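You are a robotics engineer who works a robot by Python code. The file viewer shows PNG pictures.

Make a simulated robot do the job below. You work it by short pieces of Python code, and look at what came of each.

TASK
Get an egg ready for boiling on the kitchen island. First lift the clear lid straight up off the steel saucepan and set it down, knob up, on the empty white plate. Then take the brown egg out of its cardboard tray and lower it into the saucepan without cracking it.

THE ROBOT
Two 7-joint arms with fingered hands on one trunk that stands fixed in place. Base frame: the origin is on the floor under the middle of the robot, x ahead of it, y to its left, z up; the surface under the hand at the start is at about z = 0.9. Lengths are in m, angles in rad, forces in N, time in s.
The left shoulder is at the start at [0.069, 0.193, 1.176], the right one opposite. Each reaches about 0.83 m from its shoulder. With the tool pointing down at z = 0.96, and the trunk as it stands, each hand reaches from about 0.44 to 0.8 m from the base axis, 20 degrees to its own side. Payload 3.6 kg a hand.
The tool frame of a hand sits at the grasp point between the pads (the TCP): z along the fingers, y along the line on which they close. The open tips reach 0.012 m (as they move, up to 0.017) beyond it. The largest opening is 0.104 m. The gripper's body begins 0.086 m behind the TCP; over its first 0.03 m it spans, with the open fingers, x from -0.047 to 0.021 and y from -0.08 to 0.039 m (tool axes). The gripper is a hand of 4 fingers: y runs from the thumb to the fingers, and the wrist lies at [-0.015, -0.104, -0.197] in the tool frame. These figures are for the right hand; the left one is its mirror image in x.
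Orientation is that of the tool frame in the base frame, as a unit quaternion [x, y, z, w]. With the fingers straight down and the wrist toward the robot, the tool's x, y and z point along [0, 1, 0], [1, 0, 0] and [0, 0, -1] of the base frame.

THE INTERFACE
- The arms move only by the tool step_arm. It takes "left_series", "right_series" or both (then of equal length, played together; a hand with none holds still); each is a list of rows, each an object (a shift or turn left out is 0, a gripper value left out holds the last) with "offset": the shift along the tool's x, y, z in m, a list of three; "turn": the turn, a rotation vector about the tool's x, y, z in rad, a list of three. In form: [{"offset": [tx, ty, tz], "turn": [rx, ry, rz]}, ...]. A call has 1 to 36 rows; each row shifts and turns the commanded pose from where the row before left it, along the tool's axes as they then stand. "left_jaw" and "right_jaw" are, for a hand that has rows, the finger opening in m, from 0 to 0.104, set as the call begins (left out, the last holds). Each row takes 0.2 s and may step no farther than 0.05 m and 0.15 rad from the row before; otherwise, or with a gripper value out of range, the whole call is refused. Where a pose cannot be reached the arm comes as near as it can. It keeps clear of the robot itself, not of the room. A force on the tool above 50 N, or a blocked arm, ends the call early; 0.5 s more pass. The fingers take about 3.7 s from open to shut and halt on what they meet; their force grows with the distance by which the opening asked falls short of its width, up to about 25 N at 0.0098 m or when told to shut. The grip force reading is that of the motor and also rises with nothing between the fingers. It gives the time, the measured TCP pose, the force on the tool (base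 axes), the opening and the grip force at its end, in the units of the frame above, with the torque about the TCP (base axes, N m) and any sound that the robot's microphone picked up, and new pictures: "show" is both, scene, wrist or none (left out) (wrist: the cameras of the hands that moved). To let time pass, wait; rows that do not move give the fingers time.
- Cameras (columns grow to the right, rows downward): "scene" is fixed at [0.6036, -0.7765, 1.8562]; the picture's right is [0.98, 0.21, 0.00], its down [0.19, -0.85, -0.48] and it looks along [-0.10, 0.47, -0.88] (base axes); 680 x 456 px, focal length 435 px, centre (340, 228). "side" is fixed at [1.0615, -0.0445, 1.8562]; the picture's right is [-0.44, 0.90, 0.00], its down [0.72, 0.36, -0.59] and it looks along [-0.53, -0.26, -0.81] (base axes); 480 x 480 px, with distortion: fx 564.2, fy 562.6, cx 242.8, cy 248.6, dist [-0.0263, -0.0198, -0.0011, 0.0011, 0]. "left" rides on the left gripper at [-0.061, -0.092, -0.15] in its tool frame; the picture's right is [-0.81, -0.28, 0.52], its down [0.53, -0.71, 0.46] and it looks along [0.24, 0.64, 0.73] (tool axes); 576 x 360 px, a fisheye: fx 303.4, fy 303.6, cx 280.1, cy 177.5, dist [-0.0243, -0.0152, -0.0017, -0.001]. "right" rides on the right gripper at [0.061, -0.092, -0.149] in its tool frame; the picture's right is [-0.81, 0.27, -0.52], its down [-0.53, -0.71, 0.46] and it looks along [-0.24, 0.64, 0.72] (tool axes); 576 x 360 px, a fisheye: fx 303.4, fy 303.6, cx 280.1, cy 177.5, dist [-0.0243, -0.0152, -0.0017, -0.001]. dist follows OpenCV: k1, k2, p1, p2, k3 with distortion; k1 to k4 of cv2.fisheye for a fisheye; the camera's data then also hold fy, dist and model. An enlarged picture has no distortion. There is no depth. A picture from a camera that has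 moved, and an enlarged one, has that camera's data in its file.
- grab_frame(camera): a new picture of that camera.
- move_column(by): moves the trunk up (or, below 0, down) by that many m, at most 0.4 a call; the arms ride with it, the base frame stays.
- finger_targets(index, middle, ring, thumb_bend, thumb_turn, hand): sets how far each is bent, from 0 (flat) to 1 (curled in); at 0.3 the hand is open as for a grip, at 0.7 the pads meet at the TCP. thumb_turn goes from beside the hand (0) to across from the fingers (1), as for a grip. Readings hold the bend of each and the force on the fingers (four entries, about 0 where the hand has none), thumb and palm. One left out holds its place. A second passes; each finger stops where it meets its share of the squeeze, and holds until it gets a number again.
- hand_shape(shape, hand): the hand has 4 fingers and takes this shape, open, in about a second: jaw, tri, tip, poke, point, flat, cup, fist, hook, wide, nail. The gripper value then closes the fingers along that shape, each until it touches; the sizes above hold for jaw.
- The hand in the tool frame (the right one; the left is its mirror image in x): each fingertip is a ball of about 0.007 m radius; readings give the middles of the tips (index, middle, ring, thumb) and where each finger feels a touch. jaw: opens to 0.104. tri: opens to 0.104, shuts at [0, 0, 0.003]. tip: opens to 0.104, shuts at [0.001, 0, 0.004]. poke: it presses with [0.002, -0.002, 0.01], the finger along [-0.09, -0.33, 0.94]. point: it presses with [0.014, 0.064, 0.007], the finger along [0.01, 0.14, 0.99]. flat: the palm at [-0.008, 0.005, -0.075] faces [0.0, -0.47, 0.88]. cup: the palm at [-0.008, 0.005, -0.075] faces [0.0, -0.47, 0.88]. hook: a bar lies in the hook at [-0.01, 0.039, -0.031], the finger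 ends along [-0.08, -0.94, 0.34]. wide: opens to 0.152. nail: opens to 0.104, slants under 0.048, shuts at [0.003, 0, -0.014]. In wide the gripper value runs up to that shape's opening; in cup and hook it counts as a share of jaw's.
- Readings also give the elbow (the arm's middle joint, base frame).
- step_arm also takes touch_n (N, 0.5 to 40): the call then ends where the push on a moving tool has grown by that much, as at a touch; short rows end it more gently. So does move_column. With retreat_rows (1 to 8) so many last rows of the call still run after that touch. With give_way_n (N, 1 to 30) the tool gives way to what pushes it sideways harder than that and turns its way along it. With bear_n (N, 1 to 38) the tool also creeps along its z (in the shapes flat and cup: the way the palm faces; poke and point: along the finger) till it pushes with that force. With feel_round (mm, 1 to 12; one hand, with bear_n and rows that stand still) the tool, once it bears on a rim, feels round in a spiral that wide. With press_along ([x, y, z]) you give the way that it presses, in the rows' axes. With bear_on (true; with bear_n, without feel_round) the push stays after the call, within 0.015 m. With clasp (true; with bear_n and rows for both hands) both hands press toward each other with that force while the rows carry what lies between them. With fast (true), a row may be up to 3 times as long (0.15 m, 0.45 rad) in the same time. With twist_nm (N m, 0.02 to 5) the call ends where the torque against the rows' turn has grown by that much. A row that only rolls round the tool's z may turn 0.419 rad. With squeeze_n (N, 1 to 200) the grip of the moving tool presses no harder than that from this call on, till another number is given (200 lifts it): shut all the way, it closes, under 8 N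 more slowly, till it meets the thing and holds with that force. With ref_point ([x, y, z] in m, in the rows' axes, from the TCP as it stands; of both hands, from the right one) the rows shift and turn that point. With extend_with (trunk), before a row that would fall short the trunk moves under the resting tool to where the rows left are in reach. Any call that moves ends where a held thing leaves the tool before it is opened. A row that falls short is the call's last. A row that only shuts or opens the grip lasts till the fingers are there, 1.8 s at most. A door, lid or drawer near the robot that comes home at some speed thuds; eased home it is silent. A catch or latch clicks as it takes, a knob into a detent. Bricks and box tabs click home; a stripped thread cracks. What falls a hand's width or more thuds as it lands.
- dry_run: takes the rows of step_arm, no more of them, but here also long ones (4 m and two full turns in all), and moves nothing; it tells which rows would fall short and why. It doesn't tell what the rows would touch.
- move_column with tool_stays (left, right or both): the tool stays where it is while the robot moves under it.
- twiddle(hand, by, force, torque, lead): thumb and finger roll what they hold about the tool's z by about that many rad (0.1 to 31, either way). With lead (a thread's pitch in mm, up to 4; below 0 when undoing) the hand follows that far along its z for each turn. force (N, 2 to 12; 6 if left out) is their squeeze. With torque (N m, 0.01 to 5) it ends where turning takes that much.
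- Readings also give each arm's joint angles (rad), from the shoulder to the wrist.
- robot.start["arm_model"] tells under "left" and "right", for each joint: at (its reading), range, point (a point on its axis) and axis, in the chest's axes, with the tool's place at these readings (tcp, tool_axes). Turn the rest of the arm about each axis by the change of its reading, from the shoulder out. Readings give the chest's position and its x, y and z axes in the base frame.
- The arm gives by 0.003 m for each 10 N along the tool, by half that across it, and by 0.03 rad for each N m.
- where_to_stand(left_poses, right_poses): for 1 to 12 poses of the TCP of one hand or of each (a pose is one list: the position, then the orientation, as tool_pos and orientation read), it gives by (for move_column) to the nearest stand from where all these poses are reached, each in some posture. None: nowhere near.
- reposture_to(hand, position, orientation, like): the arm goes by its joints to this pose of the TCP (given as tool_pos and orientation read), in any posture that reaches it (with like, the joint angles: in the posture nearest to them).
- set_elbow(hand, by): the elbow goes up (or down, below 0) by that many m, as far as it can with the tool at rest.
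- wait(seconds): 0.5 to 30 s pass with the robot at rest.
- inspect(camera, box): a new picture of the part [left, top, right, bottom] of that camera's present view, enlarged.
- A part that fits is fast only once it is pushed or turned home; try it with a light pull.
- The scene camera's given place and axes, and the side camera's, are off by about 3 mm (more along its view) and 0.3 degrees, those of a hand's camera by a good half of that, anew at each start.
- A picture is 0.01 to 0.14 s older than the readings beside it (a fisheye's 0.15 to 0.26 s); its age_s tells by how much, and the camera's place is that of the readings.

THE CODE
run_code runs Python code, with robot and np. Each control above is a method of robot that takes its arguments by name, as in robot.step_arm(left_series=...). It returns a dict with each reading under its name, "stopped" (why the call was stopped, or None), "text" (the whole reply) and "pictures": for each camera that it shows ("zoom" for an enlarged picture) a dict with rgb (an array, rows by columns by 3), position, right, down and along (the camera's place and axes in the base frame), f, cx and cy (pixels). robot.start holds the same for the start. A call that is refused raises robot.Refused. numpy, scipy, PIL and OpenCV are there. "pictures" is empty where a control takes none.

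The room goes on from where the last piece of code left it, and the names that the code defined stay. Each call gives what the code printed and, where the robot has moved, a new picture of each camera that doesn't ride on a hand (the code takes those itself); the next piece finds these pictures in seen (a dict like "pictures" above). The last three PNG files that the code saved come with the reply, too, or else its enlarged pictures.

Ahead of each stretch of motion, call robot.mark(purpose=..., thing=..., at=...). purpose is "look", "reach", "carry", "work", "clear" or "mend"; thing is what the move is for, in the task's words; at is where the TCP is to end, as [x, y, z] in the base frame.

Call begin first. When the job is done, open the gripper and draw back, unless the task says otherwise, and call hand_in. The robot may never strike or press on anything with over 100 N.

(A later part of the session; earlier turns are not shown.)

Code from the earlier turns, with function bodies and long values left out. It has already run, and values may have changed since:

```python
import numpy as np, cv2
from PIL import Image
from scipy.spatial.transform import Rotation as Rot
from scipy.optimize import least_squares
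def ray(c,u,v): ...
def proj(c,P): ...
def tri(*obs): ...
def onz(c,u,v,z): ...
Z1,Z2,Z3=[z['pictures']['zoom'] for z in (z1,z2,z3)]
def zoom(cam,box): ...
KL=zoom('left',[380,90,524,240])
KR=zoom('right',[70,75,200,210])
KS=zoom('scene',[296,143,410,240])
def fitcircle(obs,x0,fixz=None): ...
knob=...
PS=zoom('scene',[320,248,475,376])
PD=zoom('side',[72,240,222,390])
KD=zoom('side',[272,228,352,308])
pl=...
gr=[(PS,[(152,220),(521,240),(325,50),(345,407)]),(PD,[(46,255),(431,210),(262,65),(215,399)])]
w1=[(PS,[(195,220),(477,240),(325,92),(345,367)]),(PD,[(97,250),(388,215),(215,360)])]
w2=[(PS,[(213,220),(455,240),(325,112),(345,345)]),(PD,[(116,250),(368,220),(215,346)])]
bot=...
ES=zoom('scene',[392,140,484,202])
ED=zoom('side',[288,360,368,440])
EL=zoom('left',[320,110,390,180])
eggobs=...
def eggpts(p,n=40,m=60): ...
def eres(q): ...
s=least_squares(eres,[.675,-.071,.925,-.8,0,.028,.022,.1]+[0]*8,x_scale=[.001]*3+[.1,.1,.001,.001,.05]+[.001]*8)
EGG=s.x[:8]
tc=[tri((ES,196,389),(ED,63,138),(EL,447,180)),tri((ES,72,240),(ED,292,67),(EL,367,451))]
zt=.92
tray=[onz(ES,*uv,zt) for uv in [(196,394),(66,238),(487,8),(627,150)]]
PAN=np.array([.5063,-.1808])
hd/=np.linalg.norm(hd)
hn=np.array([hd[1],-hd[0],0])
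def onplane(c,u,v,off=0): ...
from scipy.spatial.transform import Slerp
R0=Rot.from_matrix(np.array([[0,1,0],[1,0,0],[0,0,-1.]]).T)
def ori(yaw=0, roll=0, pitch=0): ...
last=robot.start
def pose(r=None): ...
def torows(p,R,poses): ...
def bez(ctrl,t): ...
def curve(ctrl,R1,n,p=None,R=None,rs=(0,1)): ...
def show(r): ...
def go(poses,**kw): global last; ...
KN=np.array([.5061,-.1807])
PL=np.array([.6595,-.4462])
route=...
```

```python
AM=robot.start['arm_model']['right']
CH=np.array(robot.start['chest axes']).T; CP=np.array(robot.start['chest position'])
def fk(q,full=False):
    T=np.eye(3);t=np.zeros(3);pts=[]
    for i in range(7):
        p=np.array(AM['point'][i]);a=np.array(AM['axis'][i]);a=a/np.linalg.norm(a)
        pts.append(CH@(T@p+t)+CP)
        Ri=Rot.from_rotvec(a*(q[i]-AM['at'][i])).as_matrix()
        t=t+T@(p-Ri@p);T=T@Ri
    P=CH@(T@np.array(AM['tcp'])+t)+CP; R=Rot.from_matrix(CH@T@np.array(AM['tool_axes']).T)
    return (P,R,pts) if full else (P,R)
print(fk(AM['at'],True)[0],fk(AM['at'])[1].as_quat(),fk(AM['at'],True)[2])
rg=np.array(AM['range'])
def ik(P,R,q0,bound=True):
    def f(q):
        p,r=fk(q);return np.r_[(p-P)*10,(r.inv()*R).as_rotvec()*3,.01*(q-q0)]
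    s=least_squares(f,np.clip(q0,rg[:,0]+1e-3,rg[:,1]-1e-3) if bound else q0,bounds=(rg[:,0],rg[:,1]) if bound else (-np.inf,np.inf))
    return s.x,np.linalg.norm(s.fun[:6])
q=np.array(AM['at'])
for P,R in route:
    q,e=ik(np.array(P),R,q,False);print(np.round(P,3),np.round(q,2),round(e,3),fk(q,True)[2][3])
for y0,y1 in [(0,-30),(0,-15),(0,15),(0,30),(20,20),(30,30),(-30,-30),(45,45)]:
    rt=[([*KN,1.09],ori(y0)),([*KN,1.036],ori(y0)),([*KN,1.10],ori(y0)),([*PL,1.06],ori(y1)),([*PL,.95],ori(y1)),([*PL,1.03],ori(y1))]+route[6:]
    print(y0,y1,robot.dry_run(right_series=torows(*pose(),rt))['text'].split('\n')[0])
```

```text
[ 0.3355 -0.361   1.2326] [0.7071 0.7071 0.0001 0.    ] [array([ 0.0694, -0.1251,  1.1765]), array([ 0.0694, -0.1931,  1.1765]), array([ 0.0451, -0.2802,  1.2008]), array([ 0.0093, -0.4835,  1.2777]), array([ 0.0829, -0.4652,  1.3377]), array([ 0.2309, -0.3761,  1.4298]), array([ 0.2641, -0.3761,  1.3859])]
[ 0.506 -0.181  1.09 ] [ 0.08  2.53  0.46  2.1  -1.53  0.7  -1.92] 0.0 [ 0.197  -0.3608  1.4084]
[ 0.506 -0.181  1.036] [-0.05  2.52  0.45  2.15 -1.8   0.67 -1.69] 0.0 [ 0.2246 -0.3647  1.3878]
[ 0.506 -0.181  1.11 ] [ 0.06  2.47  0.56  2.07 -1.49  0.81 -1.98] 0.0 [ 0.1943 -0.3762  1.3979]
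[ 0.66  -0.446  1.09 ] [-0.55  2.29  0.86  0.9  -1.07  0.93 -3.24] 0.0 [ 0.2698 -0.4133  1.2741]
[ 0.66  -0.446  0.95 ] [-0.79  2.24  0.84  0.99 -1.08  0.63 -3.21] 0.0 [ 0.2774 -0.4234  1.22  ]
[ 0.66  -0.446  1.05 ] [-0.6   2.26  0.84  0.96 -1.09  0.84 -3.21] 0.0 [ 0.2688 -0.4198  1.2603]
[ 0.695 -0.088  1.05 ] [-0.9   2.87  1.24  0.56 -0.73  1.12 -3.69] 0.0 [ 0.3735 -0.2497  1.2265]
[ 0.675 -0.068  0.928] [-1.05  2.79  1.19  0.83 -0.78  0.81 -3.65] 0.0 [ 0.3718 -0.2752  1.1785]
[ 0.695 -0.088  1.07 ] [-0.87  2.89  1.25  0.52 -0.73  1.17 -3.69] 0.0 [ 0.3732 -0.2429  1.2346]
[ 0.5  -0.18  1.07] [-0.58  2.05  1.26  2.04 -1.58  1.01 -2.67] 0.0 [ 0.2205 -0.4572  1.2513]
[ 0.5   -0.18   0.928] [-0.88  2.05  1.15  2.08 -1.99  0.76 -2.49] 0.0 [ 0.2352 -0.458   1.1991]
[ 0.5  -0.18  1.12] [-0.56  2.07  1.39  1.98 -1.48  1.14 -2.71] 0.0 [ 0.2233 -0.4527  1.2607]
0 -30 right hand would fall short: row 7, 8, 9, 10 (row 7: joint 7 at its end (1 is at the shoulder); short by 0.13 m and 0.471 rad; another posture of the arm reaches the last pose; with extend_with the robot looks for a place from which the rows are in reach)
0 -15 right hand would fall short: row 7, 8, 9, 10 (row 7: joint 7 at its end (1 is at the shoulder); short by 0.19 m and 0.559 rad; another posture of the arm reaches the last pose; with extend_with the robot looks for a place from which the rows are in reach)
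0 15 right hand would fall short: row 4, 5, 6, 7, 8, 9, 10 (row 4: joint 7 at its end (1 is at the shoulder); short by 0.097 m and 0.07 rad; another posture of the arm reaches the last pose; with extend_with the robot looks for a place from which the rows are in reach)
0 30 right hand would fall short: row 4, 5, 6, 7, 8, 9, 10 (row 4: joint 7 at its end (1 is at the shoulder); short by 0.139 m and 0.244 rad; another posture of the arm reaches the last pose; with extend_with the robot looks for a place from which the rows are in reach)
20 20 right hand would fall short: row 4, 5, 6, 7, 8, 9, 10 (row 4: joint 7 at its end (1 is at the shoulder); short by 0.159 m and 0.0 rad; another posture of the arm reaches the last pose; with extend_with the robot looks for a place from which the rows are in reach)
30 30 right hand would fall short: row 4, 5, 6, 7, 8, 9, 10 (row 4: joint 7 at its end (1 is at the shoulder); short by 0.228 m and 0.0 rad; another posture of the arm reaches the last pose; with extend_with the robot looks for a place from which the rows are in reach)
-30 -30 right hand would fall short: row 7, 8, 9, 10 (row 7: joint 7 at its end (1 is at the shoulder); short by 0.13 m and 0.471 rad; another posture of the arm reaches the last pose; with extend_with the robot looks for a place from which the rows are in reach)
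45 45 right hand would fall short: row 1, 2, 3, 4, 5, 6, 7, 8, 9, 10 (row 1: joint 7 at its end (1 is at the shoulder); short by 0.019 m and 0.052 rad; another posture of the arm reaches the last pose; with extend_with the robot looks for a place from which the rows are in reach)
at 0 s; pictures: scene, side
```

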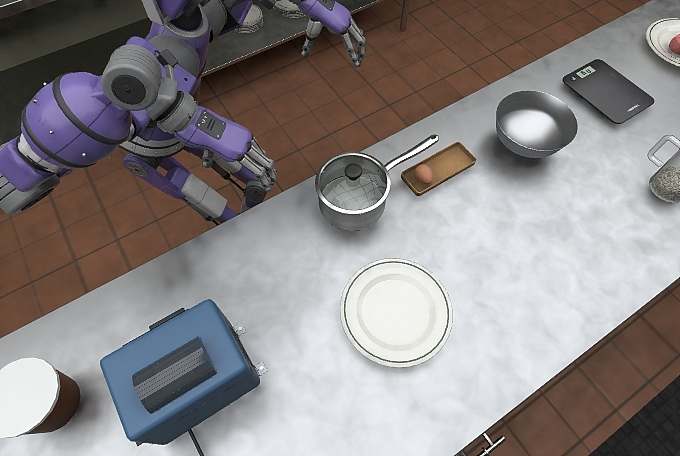

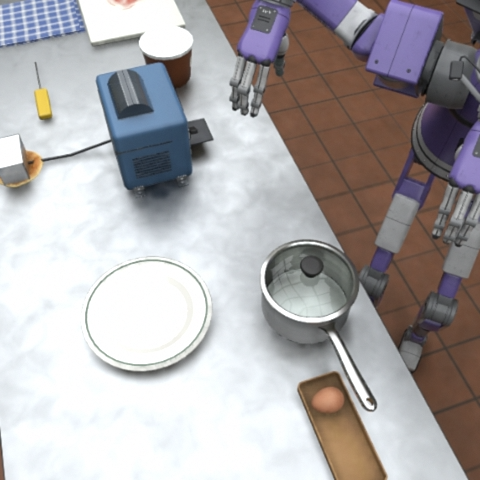

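```python
rng=np.random.default_rng(0)
def sols(P,R,n=40):
    out=[]
    for i in range(n):
        q0=rg[:,0]+(rg[:,1]-rg[:,0])*rng.uniform(.1,.9,7)
        q,e=ik(np.array(P),R,q0)
        if e<.01: out.append(q)
    return out
def marg(q): return np.minimum(q-rg[:,0],rg[:,1]-q).min()
def swing(qa,qb):
    pa,Ra=fk(qa);pb,Rb=fk(qb);d=0;ang=0;zmin=9
    for t in np.linspace(0,1,25):
        p,R=fk(qa*(1-t)+qb*t);u=np.clip((p-pa)@(pb-pa)/((pb-pa)@(pb-pa)),0,1)
        d=max(d,np.linalg.norm(p-pa-u*(pb-pa)));ang=max(ang,np.degrees(np.arccos(-R.apply([0,0,1])[2])));zmin=min(zmin,p[2])
    return round(d,3),round(ang),round(zmin,3)
print('egg');
for q in sorted(sols([.675,-.068,.928],ori(44,12)),key=lambda q:-marg(q))[:10]: print(np.round(q,2),round(marg(q),2),fk(q,True)[2][3])
print('above knob')
qs=np.array(AM['at'])
for q in sorted(sols([*KN,1.11],ori(0),60),key=lambda q:q[5]): print(np.round(q,2),round(marg(q),2),fk(q,True)[2][3],swing(qs,q))
```

```text
egg
[ 1.82  0.36 -1.24  0.83  1.66 -1.06 -0.37] 0.76 [ 0.3655 -0.2768  1.1171]
[ 1.72  0.31 -0.95  0.83  1.41 -1.18 -0.37] 0.71 [ 0.3628 -0.2654  1.0936]
[ 1.68  0.27 -0.81  0.83  1.29 -1.24 -0.38] 0.68 [ 0.3616 -0.2572  1.0831]
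[ 1.64  0.24 -0.68  0.83  1.18 -1.29 -0.4 ] 0.64 [ 0.3605 -0.2486  1.0746]
[ 1.59  0.15 -0.43  0.83  0.95 -1.39 -0.46] 0.55 [ 0.3586 -0.2277  1.061 ]
[ 1.58  0.14 -0.4   0.83  0.92 -1.4  -0.47] 0.54 [ 0.3585 -0.2251  1.0598]
[ 1.58  0.13 -0.38  0.83  0.91 -1.4  -0.47] 0.53 [ 0.3584 -0.2235  1.0592]
[ 1.55  0.02 -0.1   0.83  0.64 -1.49 -0.56] 0.42 [ 0.357  -0.1958  1.0522]
[ 1.55 -0.01 -0.02  0.83  0.57 -1.51 -0.59] 0.39 [ 0.3568 -0.1883  1.0518]
[ 1.57  0.11 -0.33  0.83 -2.28  1.42  2.66] 0.34 [ 0.358  -0.2192  1.0573]
above knob
[ 1.66  0.7  -0.59  2.07  0.96 -2.01  0.85] 0.0 [ 0.3098 -0.3808  1.1046] (np.float64(0.31), 166, np.float64(1.11))
[ 1.66  0.7  -0.59  2.07  0.96 -2.01  0.85] 0.0 [ 0.3098 -0.3808  1.1046] (np.float64(0.31), 166, np.float64(1.11))
[ 1.66  0.7  -0.59  2.07  0.96 -2.01  0.85] 0.0 [ 0.3098 -0.3808  1.1046] (np.float64(0.31), 166, np.float64(1.11))
[ 1.66  0.7  -0.59  2.07  0.96 -2.01  0.85] 0.0 [ 0.3098 -0.3808  1.1046] (np.float64(0.31), 166, np.float64(1.11))
[ 1.66  0.7  -0.59  2.07  0.96 -2.01  0.85] 0.0 [ 0.3098 -0.3808  1.1046] (np.float64(0.31), 166, np.float64(1.11))
[ 1.66  0.7  -0.59  2.07  0.96 -2.01  0.85] 0.0 [ 0.3098 -0.3808  1.1046] (np.float64(0.31), 166, np.float64(1.11))
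[ 1.66  0.7  -0.59  2.07  0.96 -2.01  0.85] 0.0 [ 0.3098 -0.3808  1.1046] (np.float64(0.31), 166, np.float64(1.11))
[ 1.66  0.7  -0.59  2.07  0.96 -2.01  0.85] 0.0 [ 0.3098 -0.3808  1.1046] (np.float64(0.31), 166, np.float64(1.11))
[ 1.66  0.7  -0.59  2.07  0.96 -2.01  0.85] 0.0 [ 0.3098 -0.3808  1.1046] (np.float64(0.31), 166, np.float64(1.11))
[ 1.67  0.7  -0.59  2.07  0.96 -2.    0.85] 0.0 [ 0.3094 -0.3818  1.1057] (np.float64(0.309), 166, np.float64(1.11))
[ 1.9   0.87 -0.91  2.07  1.14 -1.78  0.98] 0.22 [ 0.2876 -0.4174  1.1602] (np.float64(0.3), 160, np.float64(1.11))
[ 2.    0.92 -1.05  2.07  1.19 -1.7   1.02] 0.3 [ 0.2793 -0.4257  1.1811] (np.float64(0.296), 157, np.float64(1.11))
[ 2.01  0.92 -1.06  2.07  1.19 -1.7   1.02] 0.31 [ 0.2789 -0.4261  1.1823] (np.float64(0.296), 157, np.float64(1.11))
[ 2.16  0.96 -1.24  2.07  1.25 -1.6   1.05] 0.4 [ 0.2691 -0.4326  1.2069] (np.float64(0.291), 155, np.float64(1.11))
[ 2.24  0.97 -1.35  2.07  1.28 -1.55  1.07] 0.44 [ 0.2636 -0.435   1.2209] (np.float64(0.289), 154, np.float64(1.11))
[ 2.31  0.98 -1.43  2.07  1.29 -1.51  1.08] 0.44 [ 0.2597 -0.436   1.2307] (np.float64(0.287), 153, np.float64(1.11))
[ 2.34  0.98 -1.46  2.07  1.3  -1.5   1.09] 0.44 [ 0.2579 -0.4364  1.2353] (np.float64(0.286), 153, np.float64(1.11))
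[-0.63  2.16  1.47  2.07  1.35 -1.4   1.11] 0.41 [ 0.2475 -0.4364  1.2616] (np.float64(0.332), 135, np.float64(1.11))
[ 2.56  0.98 -1.73  2.07  1.37 -1.37  1.12] 0.41 [ 0.245  -0.4359  1.2682] (np.float64(0.28), 150, np.float64(1.11))
[ 2.6   0.97 -1.78  2.07  1.38 -1.34  1.12] 0.37 [ 0.2423 -0.4352  1.2749] (np.float64(0.279), 150, np.float64(1.11))
[-0.46  2.18  1.27  2.07  1.4  -1.3   1.13] 0.39 [ 0.2375 -0.4332  1.2873] (np.float64(0.32), 132, np.float64(1.11))
[-0.25  2.24  1.    2.07  1.47 -1.15  1.15] 0.33 [ 0.223  -0.4228  1.3242] (np.float64(0.304), 128, np.float64(1.11))
[-0.07  2.34  0.76  2.07  1.55 -0.99  1.16] 0.23 [ 0.2085 -0.4043  1.3614] (np.float64(0.287), 123, np.float64(1.11))
[-0.04  2.36  0.72  2.07  1.57 -0.95  1.16] 0.21 [ 0.2055 -0.3993  1.3692] (np.float64(0.284), 122, np.float64(1.11))
[ 0.06  2.45  0.57  2.07  1.64 -0.82  1.16] 0.11 [ 0.1954 -0.3787  1.3953] (np.float64(0.271), 119, np.float64(1.11))
[ 0.11  2.53  0.48  2.07  1.7  -0.73  1.15] 0.03 [ 0.1886 -0.3607  1.4129] (np.float64(0.263), 116, np.float64(1.11))
[ 0.13  2.57  0.44  2.07  1.73 -0.69  1.14] 0.0 [ 0.1859 -0.3526  1.4197] (np.float64(0.259), 115, np.float64(1.11))
[ 0.13  2.57  0.44  2.07  1.73 -0.69  1.14] 0.0 [ 0.1859 -0.3526  1.4197] (np.float64(0.259), 115, np.float64(1.11))
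[ 0.13  2.57  0.44  2.07  1.73 -0.69  1.14] 0.0 [ 0.1859 -0.3526  1.4197] (np.float64(0.259), 115, np.float64(1.11))
[ 0.13  2.57  0.44  2.07  1.73 -0.69  1.14] 0.0 [ 0.1859 -0.3526  1.4197] (np.float64(0.259), 115, np.float64(1.11))
[ 0.13  2.57  0.44  2.07  1.73 -0.69  1.14] 0.0 [ 0.1859 -0.3526  1.4197] (np.float64(0.259), 115, np.float64(1.11))
[ 0.13  2.57  0.44  2.07  1.73 -0.69  1.14] 0.0 [ 0.1859 -0.3526  1.4197] (np.float64(0.259), 115, np.float64(1.11))
[ 0.13  2.57  0.44  2.07  1.73 -0.69  1.14] 0.0 [ 0.1859 -0.3526  1.4197] (np.float64(0.259), 115, np.float64(1.11))
[ 0.13  2.57  0.44  2.07  1.73 -0.69  1.14] 0.0 [ 0.1859 -0.3526  1.4197] (np.float64(0.259), 115, np.float64(1.11))
[ 0.13  2.57  0.44  2.07  1.73 -0.69  1.14] 0.0 [ 0.1859 -0.3526  1.4197] (np.float64(0.259), 115, np.float64(1.11))
[ 0.13  2.57  0.44  2.07 -1.41  0.69 -2.01] 0.0 [ 0.1859 -0.3526  1.4197] (np.float64(0.053), 5, np.float64(1.11))
[ 0.13  2.57  0.44  2.07 -1.41  0.69 -2.01] 0.0 [ 0.1859 -0.3526  1.4197] (np.float64(0.053), 5, np.float64(1.11))
[ 0.13  2.57  0.44  2.07 -1.41  0.69 -2.01] 0.0 [ 0.1859 -0.3526  1.4197] (np.float64(0.053), 5, np.float64(1.11))
[ 0.13  2.57  0.44  2.07 -1.41  0.69 -2.01] 0.0 [ 0.1859 -0.3526  1.4197] (np.float64(0.053), 5, np.float64(1.11))
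[ 0.07  2.47  0.55  2.07 -1.49  0.8  -1.99] 0.1 [ 0.1939 -0.3752  1.399 ] (np.float64(0.051), 5, np.float64(1.11))
[ 2.75  0.95 -1.96  2.07 -1.72  1.25 -2.  ] 0.22 [ 0.2328 -0.4307  1.2991] (np.float64(0.04), 21, np.float64(1.11))
[ 2.61  0.97 -1.79  2.07 -1.76  1.34 -2.02] 0.36 [ 0.2418 -0.435   1.2761] (np.float64(0.045), 19, np.float64(1.11))
[ 2.31  0.98 -1.43  2.07 -1.85  1.51 -2.06] 0.44 [ 0.2597 -0.4361  1.2307] (np.float64(0.053), 15, np.float64(1.11))
[ 2.29  0.98 -1.4   2.07 -1.85  1.53 -2.06] 0.44 [ 0.2609 -0.4358  1.2276] (np.float64(0.054), 14, np.float64(1.11))
[ 1.84  0.84 -0.83  2.07 -2.04  1.83 -2.18] 0.18 [ 0.2925 -0.4112  1.1477] (np.float64(0.065), 9, np.float64(1.109))
at 0 s; pictures: none, as the robot has not moved
```

```python
rt=[([*KN,1.09],ori(0)),([*KN,1.036],ori(0)),([*KN,1.10],ori(0)),([*PL,1.06],ori(-20)),([*PL,.95],ori(-20)),([*PL,1.03],ori(-20))]+route[6:8]
print(robot.dry_run(right_series=torows(*pose(),rt))['text'])
try: print(robot.dry_run(right_series=torows(*pose(),rt),extend_with='trunk')['text'])
except Exception as e: print('ERR',e)
for x in [.7,.75,.78,.8,.83,.86,.9,.95]:
    r=robot.where_to_stand(right_poses=[[x,-.19,.95,*ori(0).as_quat()]]); print(x,r['text'][:200])
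def best(P,R,dx=0,dz=0):
    b=None
    for q0 in ([1.8,.4,-1.2,.9,-1.5,1.,-3.],[-.8,2.4,1.2,.9,-1.2,1.,-3.],[2.6,.4,-2,.9,-1.2,1.,-3.]):
        q,e=ik(np.array(P)-[dx,0,dz],R,np.array(q0))
        if b is None or e<b[1]: b=(np.round(q,2),round(e,3))
    return b
for dx in (0,.05,.1,.15):
    for yaw,roll,pit in [(42,10,0),(42,10,20),(42,10,-20),(30,15,0),(42,0,0)]:
        print(dx,yaw,roll,pit,best([.675,-.068,.928],ori(yaw,roll,pit),dx,-dx))
```

```text
right hand would fall short: row 7, 8 (row 7: joint 7 at its end (1 is at the shoulder); short by 0.164 m and 0.506 rad; another posture of the arm reaches the last pose; with extend_with the robot looks for a place from which the rows are in reach)
right fingertips at the last pose, as now bent (base frame): [[0.712, -0.023, 0.926], [0.724, -0.034, 0.921], [0.736, -0.047, 0.922], [0.632, -0.109, 0.926]]
right hand would fall short: row 7, 8 (row 7: joint 7 at its end (1 is at the shoulder); short by 0.164 m and 0.506 rad; another posture of the arm reaches the last pose; with extend_with the robot looks for a place from which the rows are in reach)
right fingertips at the last pose, as now bent (base frame): [[0.712, -0.023, 0.926], [0.724, -0.034, 0.921], [0.736, -0.047, 0.922], [0.632, -0.109, 0.926]]
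0.7 by: -0.1
0.75 by: -0.1
0.78 by: None
0.8 by: None
0.83 by: None
0.86 by: None
0.9 by: None
0.95 by: None
0 42 10 0 (array([ 1.98,  0.52, -1.63,  1.26, -1.57,  0.78, -3.  ]), np.float64(0.461))
0 42 10 20 (array([ 2.  ,  0.36, -1.59,  1.08, -1.57,  1.15, -3.  ]), np.float64(0.762))
0 42 10 -20 (array([ 1.96,  0.66, -1.76,  1.4 , -1.57,  0.31, -3.  ]), np.float64(0.253))
0 30 15 0 (array([ 1.87,  0.49, -1.44,  1.11, -1.57,  0.87, -3.  ]), np.float64(0.113))
0 42 0 0 (array([ 2.1 ,  0.48, -1.84,  1.26, -1.57,  0.69, -3.  ]), np.float64(0.241))
0.05 42 10 0 (array([ 1.98,  0.62, -1.47,  1.42, -1.57,  0.95, -3.  ]), np.float64(0.188))
0.05 42 10 20 (array([ 2.01,  0.42, -1.43,  1.19, -1.57,  1.33, -3.  ]), np.float64(0.442))
0.05 42 10 -20 (array([ 1.98,  0.79, -1.64,  1.6 , -1.57,  0.45, -3.  ]), np.float64(0.023))
0.05 30 15 0 (array([ 1.84,  0.61, -1.26,  1.39, -1.69,  1.03, -2.85]), np.float64(0.0))
0.05 42 0 0 (array([-0.96,  2.56,  1.36,  1.44, -1.53,  0.8 , -3.  ]), np.float64(0.001))
0.1 42 10 0 (array([ 1.91,  0.68, -1.23,  1.58, -1.62,  1.16, -2.95]), np.float64(0.0))
0.1 42 10 20 (array([ 2.01,  0.46, -1.26,  1.29, -1.57,  1.52, -3.  ]), np.float64(0.126))
0.1 42 10 -20 (array([ 1.7 ,  0.86, -1.11,  1.84, -1.82,  0.8 , -2.85]), np.float64(0.0))
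0.1 30 15 0 (array([ 1.89,  0.72, -1.22,  1.65, -1.71,  1.13, -2.67]), np.float64(0.0))
0.1 42 0 0 (array([ 1.95,  0.68, -1.27,  1.69, -1.79,  1.19, -2.87]), np.float64(0.0))
0.15 42 10 0 (array([ 1.98,  0.76, -1.18,  1.79, -1.58,  1.25, -2.8 ]), np.float64(0.0))
0.15 42 10 20 (array([ 2.12,  0.54, -1.29,  1.46, -1.44,  1.56, -2.9 ]), np.float64(0.0))
0.15 42 10 -20 (array([ 1.76,  0.95, -1.05,  2.05, -1.82,  0.91, -2.69]), np.float64(0.0))
0.15 30 15 0 (array([ 1.96,  0.8 , -1.17,  1.85, -1.67,  1.24, -2.53]), np.float64(0.0))
0.15 42 0 0 (array([ 2.02,  0.74, -1.21,  1.87, -1.74,  1.3 , -2.74]), np.float64(0.0))
at 0 s; pictures: scene, side
```

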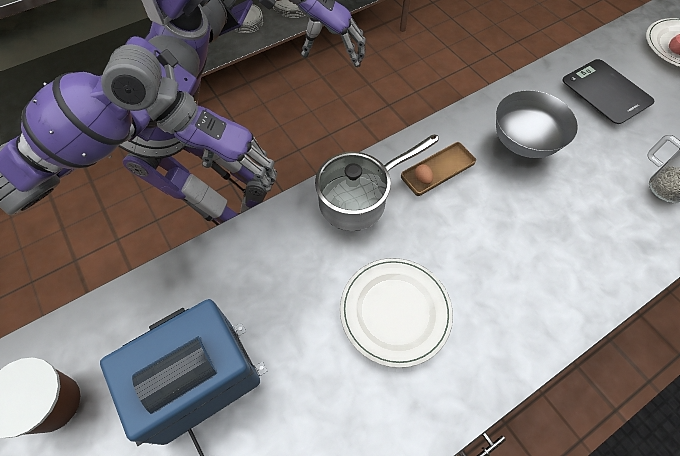

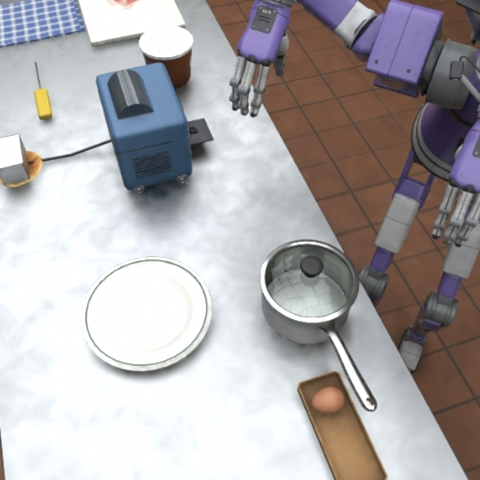

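```python
def trace(qa,qb):
    for t in np.linspace(0,1,11):
        p,R,pts=fk(qa*(1-t)+qb*t,True);print(round(t,1),np.round(p,2),'cam',np.round(p+R.apply([.061,-.092,-.149]),2),'wrist',np.round(pts[5],2),'elb',np.round(pts[3],2))
qk,e=ik(np.r_[KN,1.12],ori(0),np.array([2.16,.96,-1.24,2.07,1.25,-1.6,1.05]));print(qk,e,swing(qs,qk));trace(qs,qk)
qe,e=ik(np.array([.695,-.088,1.06]),ori(44,12),np.array([2.1,.3,-1.24,.6,1.66,-1.2,-.4]));print(qe,e)
for q0 in ([-.6,2.2,.84,.96,-1.09,.84,-2.8],[1.9,.8,-1.2,1.,-1.5,1.1,-2.8]):
    qp,e=ik(np.r_[PL,1.06],ori(-20),np.array(q0));print(qp,e,swing(qp,qe));trace(qp,qe)
q=qk
for P,R in route:
    q,e=ik(np.array(P),R,q);print(np.round(P,3),np.round(q,2),round(e,3),fk(q,True)[2][3])
```

```text
[ 2.1765  0.9509 -1.2347  2.0544  1.2649 -1.6201  1.0456] 2.1553311200037936e-06 (np.float64(0.294), 156, np.float64(1.12))
0.0 [ 0.34 -0.36  1.23] cam [ 0.24 -0.3   1.38] wrist [ 0.23 -0.38  1.43] elb [ 0.01 -0.48  1.28]
0.1 [ 0.37 -0.27  1.26] cam [ 0.27 -0.3   1.42] wrist [ 0.25 -0.39  1.41] elb [ 0.03 -0.49  1.25]
0.2 [ 0.38 -0.21  1.34] cam [ 0.29 -0.34  1.45] wrist [ 0.26 -0.4   1.39] elb [ 0.05 -0.5   1.23]
0.3 [ 0.4  -0.21  1.42] cam [ 0.33 -0.38  1.45] wrist [ 0.29 -0.4   1.37] elb [ 0.07 -0.51  1.21]
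0.4 [ 0.44 -0.25  1.48] cam [ 0.38 -0.41  1.4 ] wrist [ 0.31 -0.39  1.35] elb [ 0.1  -0.5   1.19]
0.5 [ 0.49 -0.29  1.48] cam [ 0.42 -0.4   1.34] wrist [ 0.33 -0.37  1.34] elb [ 0.13 -0.5   1.18]
0.6 [ 0.55 -0.31  1.43] cam [ 0.44 -0.35  1.29] wrist [ 0.35 -0.34  1.33] elb [ 0.16 -0.49  1.18]
0.7 [ 0.6  -0.29  1.34] cam [ 0.43 -0.28  1.26] wrist [ 0.37 -0.31  1.32] elb [ 0.19 -0.48  1.18]
0.8 [ 0.6  -0.25  1.25] cam [ 0.42 -0.22  1.26] wrist [ 0.39 -0.28  1.32] elb [ 0.22 -0.47  1.18]
0.9 [ 0.57 -0.21  1.18] cam [ 0.41 -0.16  1.27] wrist [ 0.4  -0.24  1.32] elb [ 0.25 -0.45  1.2 ]
1.0 [ 0.51 -0.18  1.12] cam [ 0.41 -0.12  1.27] wrist [ 0.4  -0.2   1.32] elb [ 0.27 -0.43  1.21]
[ 2.0827  0.2565 -1.2034  0.5416  1.7334 -1.3019 -0.4536] 3.173782875101766e-05
[-0.4946  2.3154  0.6972  1.0775 -1.3376  0.8389 -2.6192] 5.171926446692733e-05 (np.float64(0.484), 123, np.float64(0.822))
0.0 [ 0.66 -0.45  1.06] cam [ 0.59 -0.36  1.21] wrist [ 0.56 -0.42  1.26] elb [ 0.27 -0.41  1.28]
0.1 [ 0.65 -0.54  1.15] cam [ 0.55 -0.49  1.3 ] wrist [ 0.48 -0.55  1.3 ] elb [ 0.2  -0.45  1.29]
0.2 [ 0.6  -0.66  1.23] cam [ 0.46 -0.63  1.34] wrist [ 0.39 -0.64  1.28] elb [ 0.14 -0.48  1.26]
0.3 [ 0.53 -0.78  1.23] cam [ 0.36 -0.74  1.29] wrist [ 0.32 -0.7   1.22] elb [ 0.11 -0.5   1.21]
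0.4 [ 0.46 -0.86  1.16] cam [ 0.29 -0.8   1.17] wrist [ 0.3  -0.71  1.13] elb [ 0.1  -0.5   1.15]
0.5 [ 0.45 -0.88  1.02] cam [ 0.3  -0.77  1.02] wrist [ 0.33 -0.69  1.05] elb [ 0.13 -0.49  1.1 ]
0.6 [ 0.51 -0.8   0.89] cam [ 0.37 -0.67  0.92] wrist [ 0.41 -0.63  1.  ] elb [ 0.18 -0.46  1.06]
0.7 [ 0.6  -0.64  0.82] cam [ 0.48 -0.54  0.91] wrist [ 0.5  -0.54  0.99] elb [ 0.24 -0.42  1.05]
0.8 [ 0.69 -0.45  0.84] cam [ 0.56 -0.39  0.97] wrist [ 0.59 -0.44  1.04] elb [ 0.31 -0.37  1.07]
0.9 [ 0.73 -0.25  0.94] cam [ 0.61 -0.25  1.08] wrist [ 0.64 -0.32  1.13] elb [ 0.36 -0.31  1.13]
1.0 [ 0.69 -0.09  1.06] cam [ 0.61 -0.13  1.22] wrist [ 0.66 -0.2   1.25] elb [ 0.38 -0.25  1.2 ]
[ 2.0927  0.9472 -1.3439  1.0779 -1.9676  1.2335 -2.6564] 3.742031719302897e-05 (np.float64(0.326), 141, np.float64(1.056))
0.0 [ 0.66 -0.45  1.06] cam [ 0.59 -0.36  1.21] wrist [ 0.56 -0.42  1.26] elb [ 0.27 -0.43  1.19]
0.1 [ 0.71 -0.33  1.1 ] cam [ 0.62 -0.33  1.26] wrist [ 0.57 -0.41  1.26] elb [ 0.29 -0.42  1.19]
0.2 [ 0.75 -0.26  1.18] cam [ 0.63 -0.33  1.31] wrist [ 0.59 -0.39  1.26] elb [ 0.3  -0.4   1.19]
0.3 [ 0.78 -0.23  1.27] cam [ 0.65 -0.35  1.33] wrist [ 0.6  -0.37  1.26] elb [ 0.32 -0.38  1.19]
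0.4 [ 0.8  -0.26  1.34] cam [ 0.66 -0.38  1.32] wrist [ 0.61 -0.34  1.26] elb [ 0.33 -0.37  1.19]
0.5 [ 0.83 -0.31  1.35] cam [ 0.68 -0.39  1.28] wrist [ 0.62 -0.32  1.26] elb [ 0.34 -0.35  1.19]
0.6 [ 0.85 -0.35  1.3 ] cam [ 0.68 -0.37  1.23] wrist [ 0.63 -0.3   1.26] elb [ 0.35 -0.33  1.2 ]
0.7 [ 0.85 -0.34  1.21] cam [ 0.67 -0.32  1.18] wrist [ 0.64 -0.28  1.26] elb [ 0.36 -0.31  1.2 ]
0.8 [ 0.83 -0.28  1.12] cam [ 0.65 -0.24  1.17] wrist [ 0.65 -0.25  1.26] elb [ 0.37 -0.29  1.2 ]
0.9 [ 0.77 -0.19  1.07] cam [ 0.63 -0.18  1.18] wrist [ 0.65 -0.23  1.25] elb [ 0.37 -0.27  1.2 ]
1.0 [ 0.69 -0.09  1.06] cam [ 0.61 -0.13  1.22] wrist [ 0.66 -0.2   1.25] elb [ 0.38 -0.25  1.2 ]
[ 0.506 -0.181  1.09 ] [ 2.12  0.98 -1.26  2.1   1.21 -1.57  1.07] 0.0 [ 0.2664 -0.4357  1.1985]
[ 0.506 -0.181  1.036] [ 2.01  1.01 -1.32  2.15  1.09 -1.48  1.12] 0.0 [ 0.2602 -0.4417  1.1762]
[ 0.506 -0.181  1.11 ] [ 2.16  0.96 -1.24  2.07  1.25 -1.6   1.05] 0.0 [ 0.2691 -0.4326  1.207 ]
[ 0.66  -0.446  1.09 ] [ 2.1   0.9  -1.19  0.9   1.35 -1.27 -0.04] 0.0 [ 0.2828 -0.4216  1.1972]
[ 0.66  -0.446  0.95 ] [ 1.81  0.96 -1.22  0.99  1.37 -0.98  0.  ] 0.0 [ 0.2671 -0.4332  1.1381]
[ 0.66  -0.446  1.05 ] [ 2.01  0.94 -1.2   0.96  1.36 -1.19 -0.01] 0.0 [ 0.2757 -0.429   1.1787]
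[ 0.695 -0.088  1.05 ] [ 2.03  0.25 -1.08  0.56  1.61 -1.32 -0.45] 0.0 [ 0.3781 -0.2461  1.1841]
[ 0.675 -0.068  0.928] [ 1.78  0.34 -1.12  0.83  1.55 -1.11 -0.36] 0.0 [ 0.3643 -0.2726  1.1067]
[ 0.695 -0.088  1.07 ] [ 2.07  0.23 -1.07  0.52  1.61 -1.35 -0.46] 0.0 [ 0.3786 -0.2396  1.1975]
[ 0.5  -0.18  1.07] [ 1.86  1.05 -1.02  2.05  1.38 -1.37  0.44] 0.0 [ 0.2459 -0.4513  1.1577]
[ 0.5   -0.18   0.928] [ 1.57  1.1  -1.16  2.08  1.09 -1.06  0.47] 0.0 [ 0.2219 -0.4584  1.109 ]
[ 0.5  -0.18  1.12] [ 1.97  1.   -0.99  1.98  1.46 -1.48  0.43] 0.0 [ 0.2585 -0.443   1.1775]
at 0 s; pictures: none, as the robot has not moved
```

```python
robot.mark(purpose='reach',thing='clear lid',at=[float(KN[0]),float(KN[1]),1.036])
last=robot.hand_shape(shape='tri',hand='right'); show(last)
try:
    last=robot.reposture_to(hand='right',position=[float(KN[0]),float(KN[1]),1.12],orientation=ori(0).as_quat().tolist(),like=qk.tolist())
    print(last['text'])
except robot.Refused as e: print('REFUSED',e)
```

```text
stopped None
t 0.9
right_tool_pos [0.3347, -0.3602, 1.2321]
right_orientation [0.707, 0.707, 0.0, 0.001]
right_force [-0.6, 0.5, 0.5]
right_wrist_torque [-0.03, 0.03, 0.01]
right_gripper_width 0.102
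right_grasp_force 0.1
right_bend [0.31, 0.3, 0.92, 0.3, 0.97]
right_finger forces [0.0, 0.1, 0.1, 0.1, 0.0, 0.0]
right_fingertips [[0.0083, 0.0583, 0.0028], [-0.0094, 0.0592, 0.0039], [-0.0261, -0.0069, -0.0494], [-0.0002, -0.0594, 0.0022]]
right_joint angles [1.267, 1.948, -0.024, 2.091, -1.187, 1.491, -2.667]
right_elbow [0.0112, -0.4854, 1.2778]
t: 5.7
left_tool_pos: [0.4206, -0.0081, 1.1954]
left_orientation: [0.707, 0.708, 0.0, 0.0]
left_force: [0.1, -0.7, -0.1]
left_wrist_torque: [0.0, 0.02, 0.03]
left_gripper_width: 0.1037
left_grasp_force: 0.0
left_shape: jaw
left_bend: [0.3, 0.3, 0.3, 0.3, 0.97]
left_finger forces: [0.0, 0.0, 0.1, 0.0, 0.0, 0.0]
left_fingertips: [[-0.0063, 0.0579, 0.0034], [0.0107, 0.0595, 0.0045], [0.0289, 0.0594, 0.0001], [-0.0004, -0.059, 0.0017]]
left_joint angles: [2.574, 0.408, -1.358, 1.986, 1.534, -1.766, 1.564]
left_elbow: [0.3212, 0.2909, 1.3304]
right_tool_pos: [0.5066, -0.1814, 1.1197]
right_orientation: [0.707, 0.708, 0.0, 0.001]
right_force: [0.1, 0.4, -0.4]
right_wrist_torque: [-0.03, 0.01, -0.02]
right_gripper_width: 0.102
right_grasp_force: 0.1
right_shape: tri
right_bend: [0.31, 0.3, 0.95, 0.3, 0.97]
right_finger forces: [0.0, 0.0, 0.0, 0.1, 0.1, 0.0]
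right_fingertips: [[0.0083, 0.0583, 0.0028], [-0.0094, 0.0592, 0.0039], [-0.0248, -0.0065, -0.0557], [-0.0001, -0.0598, 0.002]]
right_joint angles: [2.128, 0.941, -1.175, 2.051, 1.248, -1.649, 1.03]
right_elbow: [0.2724, -0.4272, 1.2019]
trunk travel left (down, up): [-0.409, 0.128]
chest position: [0.0514, -0.0005, 1.1862]
chest axes: [[0.8871, 0.0, -0.4617], [0.0, 1.0, 0.0], [0.4617, 0.0, 0.8871]]
at 6 s; pictures: scene, side
```

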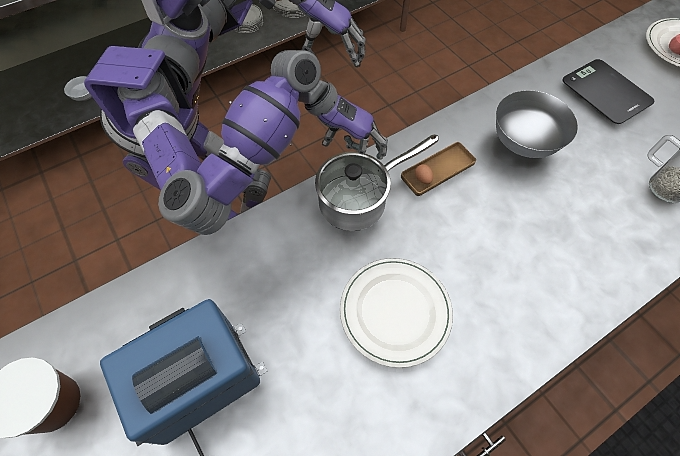

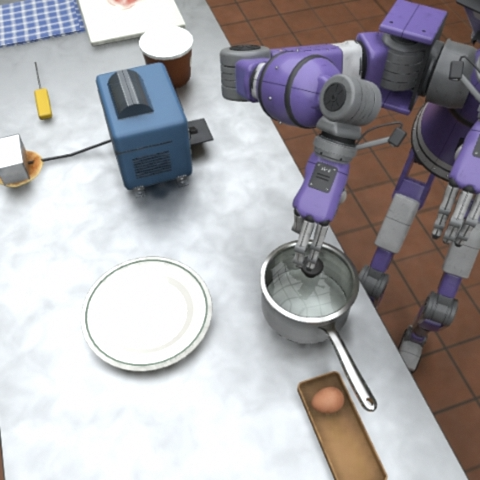

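```python
H=robot.grab_frame(camera='right')['pictures']['right']
uv=proj(H,[[*KN,1.044]])[0];print(uv)
HZ=zoom('right',[int(uv[0]-60),int(uv[1]-45),int(uv[0]+60),min(360,int(uv[1]+65))])
def circ(c,xy,z,r,im,col=(255,0,0),n=48):
    for u,v in proj(c,[[xy[0]+r*np.cos(a),xy[1]+r*np.sin(a),z] for a in np.linspace(0,2*np.pi,n)]): cv2.circle(im,(int(round(u)),int(round(v))),1,col,-1)
im=HZ['rgb'].copy();circ(HZ,KN,1.040,.020,im);circ(HZ,KN,1.017,.011,im,(0,255,0));Image.fromarray(im).save('a.png')
Image.fromarray(H['rgb']).resize((1152,720),Image.BICUBIC).save('b.png')
LZ=zoom('left',[390,90,576,300]);Image.fromarray(LZ['rgb']).save('c.png')
print(robot.dry_run(right_series=torows(*pose(),route))['text'])
```

```text
[228.09   260.6855]
every row is in reach
right fingertips at the last pose, as now bent (base frame): [[0.545, -0.143, 1.117], [0.555, -0.158, 1.116], [0.506, -0.205, 1.175], [0.447, -0.209, 1.118]]
at 6 s; pictures: scene, side, a.png, b.png, c.png
```

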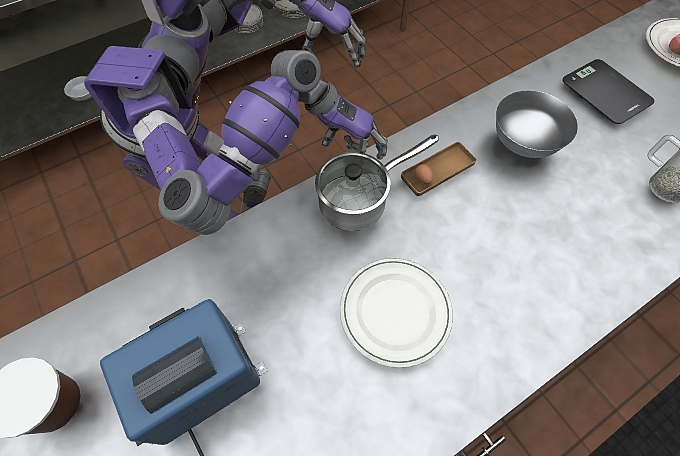

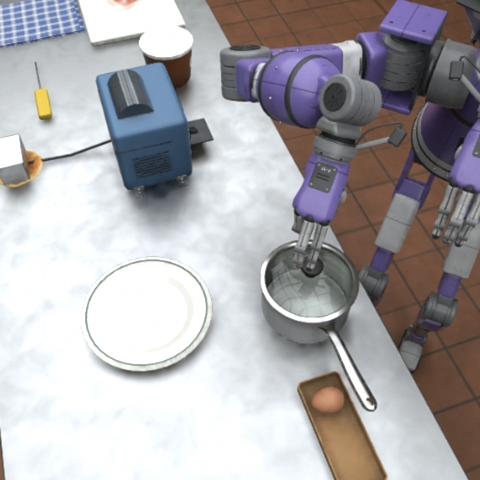

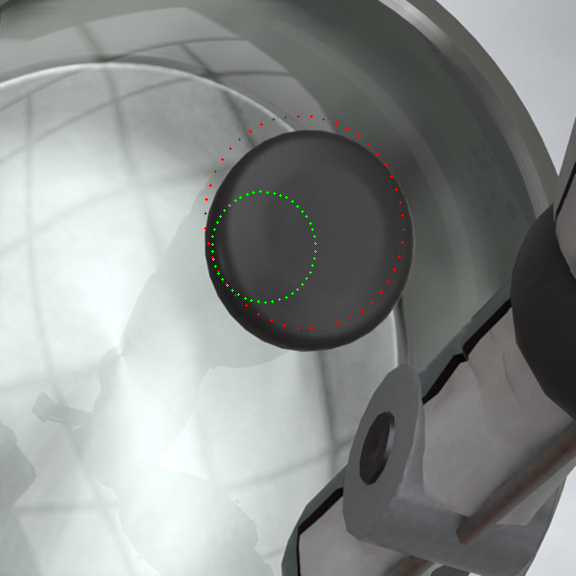

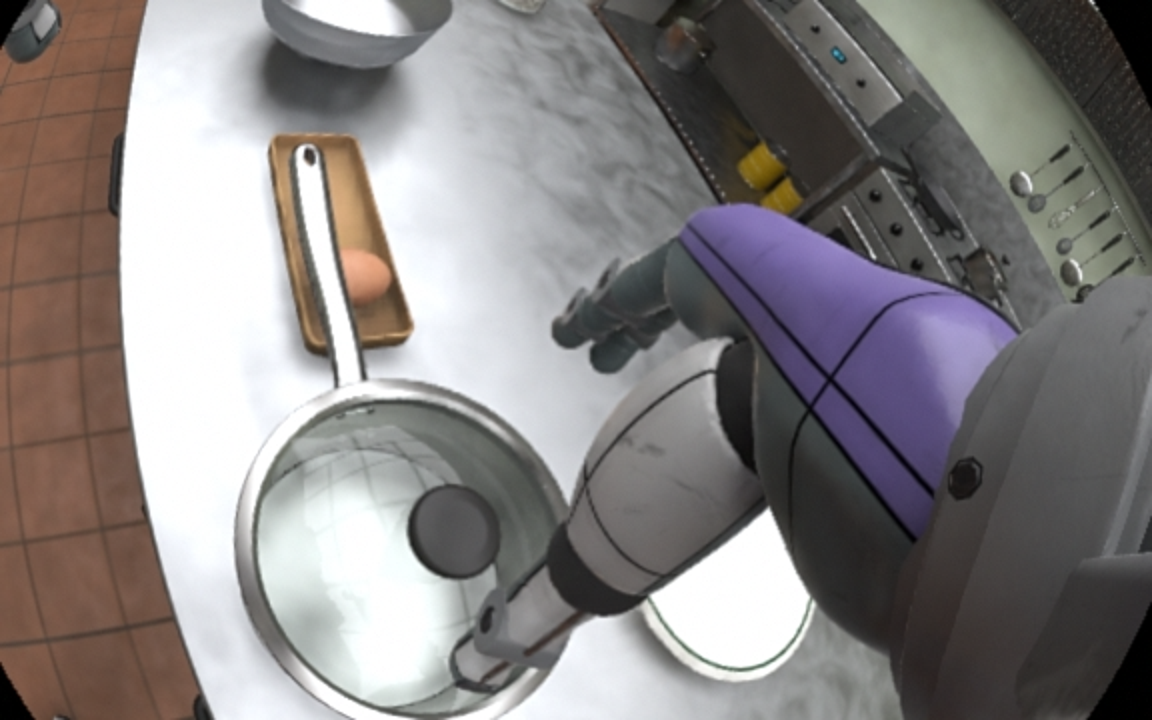

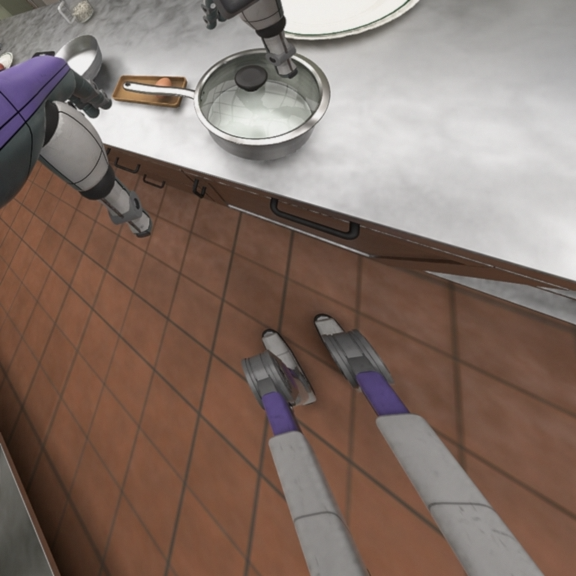

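```python
print(fitcircle([(HZ,[(205,240),(413,240),(310,130),(305,351),(235,318),(385,162)])],[.5,-.18,1.04,.02],fixz=1.039))
for o in knob: print(fitcircle([o],[.5,-.18,1.04,.02],fixz=1.039)[0])
def tips(r=None):
    p,R=pose(r);return p+R.apply(np.array((r or last)['right_fingertips']))
def zat(cam,P,half,name=None,marks=None,rad=.007):
    c=robot.grab_frame(camera=cam)['pictures'][cam];u,v=proj(c,P)[0];h,w=c['rgb'].shape[:2]
    Z=zoom(cam,[int(max(0,u-half)),int(max(0,v-half)),int(min(w,u+half)),int(min(h,v+half))])
    if name:
        im=Z['rgb'].copy()
        if marks is not None:
            for m in marks:
                a,b=proj(Z,m)[0];d=(m-Z['position'])@Z['along'];cv2.circle(im,(int(round(a)),int(round(b))),int(rad*Z['f']/d),(255,0,0),1)
        Image.fromarray(im).save(name)
    return Z
T=tips()
A=zat('scene',pose()[0],42,'a.png',T);B=zat('side',pose()[0],45,'b.png',T);C=zat('right',T[0],40,'c.png',T)
```

```text
(array([ 0.504 , -0.1835,  1.04  ,  0.0211]), array([ 0.0001, -0.0001, -0.0005, -0.0003,  0.0002,  0.0005]))
[ 0.5094 -0.1795  1.04    0.02  ]
[ 0.5067 -0.1797  1.04    0.0207]
[ 0.5051 -0.179   1.04    0.0207]
[ 0.5044 -0.1827  1.04    0.0206]
at 6 s; pictures: a.png, b.png, c.png
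```

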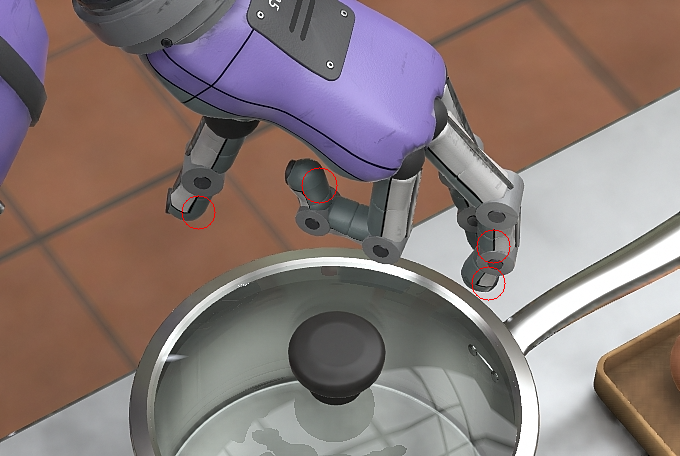

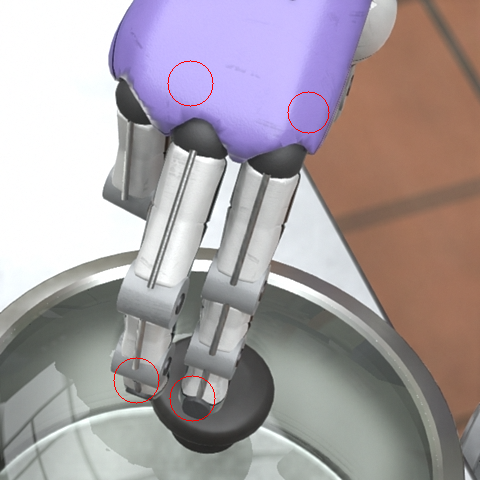

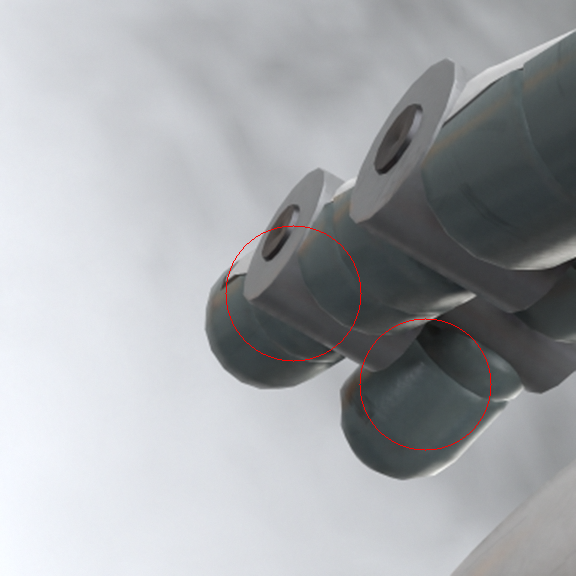

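```python
KN=np.array([.506,-.1828])
robot.mark(purpose='reach',thing='clear lid',at=[.506,-.1828,1.038])
go(curve([[*KN,1.038]],ori(0),8),right_jaw=.06)
T=tips();print(T)
A=zat('scene',pose()[0],42,'a.png');B=zat('side',pose()[0],45,'b.png');C=zat('right',pose()[0],95,'c.png',T)
```

```text
stopped None
t 7.8
right_tool_pos [0.506, -0.1824, 1.0376]
right_orientation [0.706, 0.708, -0.001, 0.0]
right_force [0.1, 0.5, -0.3]
right_wrist_torque [0.01, -0.04, -0.01]
right_gripper_width 0.0596
right_grasp_force 0.1
right_bend [0.47, 0.47, 0.95, 0.47, 1.0]
right_finger forces [0.0, 0.1, 0.1, 0.0, 0.0, 0.0]
right_fingertips [[0.0091, 0.0368, 0.0041], [-0.0091, 0.0371, 0.0043], [-0.0248, -0.0065, -0.0557], [0.0, -0.038, 0.0036]]
right_joint angles [1.944, 0.998, -1.237, 2.147, 1.073, -1.518, 1.091]
right_elbow [0.259, -0.4401, 1.1659]
[[ 0.5428 -0.1732  1.0334]
 [ 0.5431 -0.1914  1.0333]
 [ 0.4996 -0.2071  1.0933]
 [ 0.468  -0.1825  1.0341]]
at 8 s; pictures: scene, side, a.png, b.png, c.png
```

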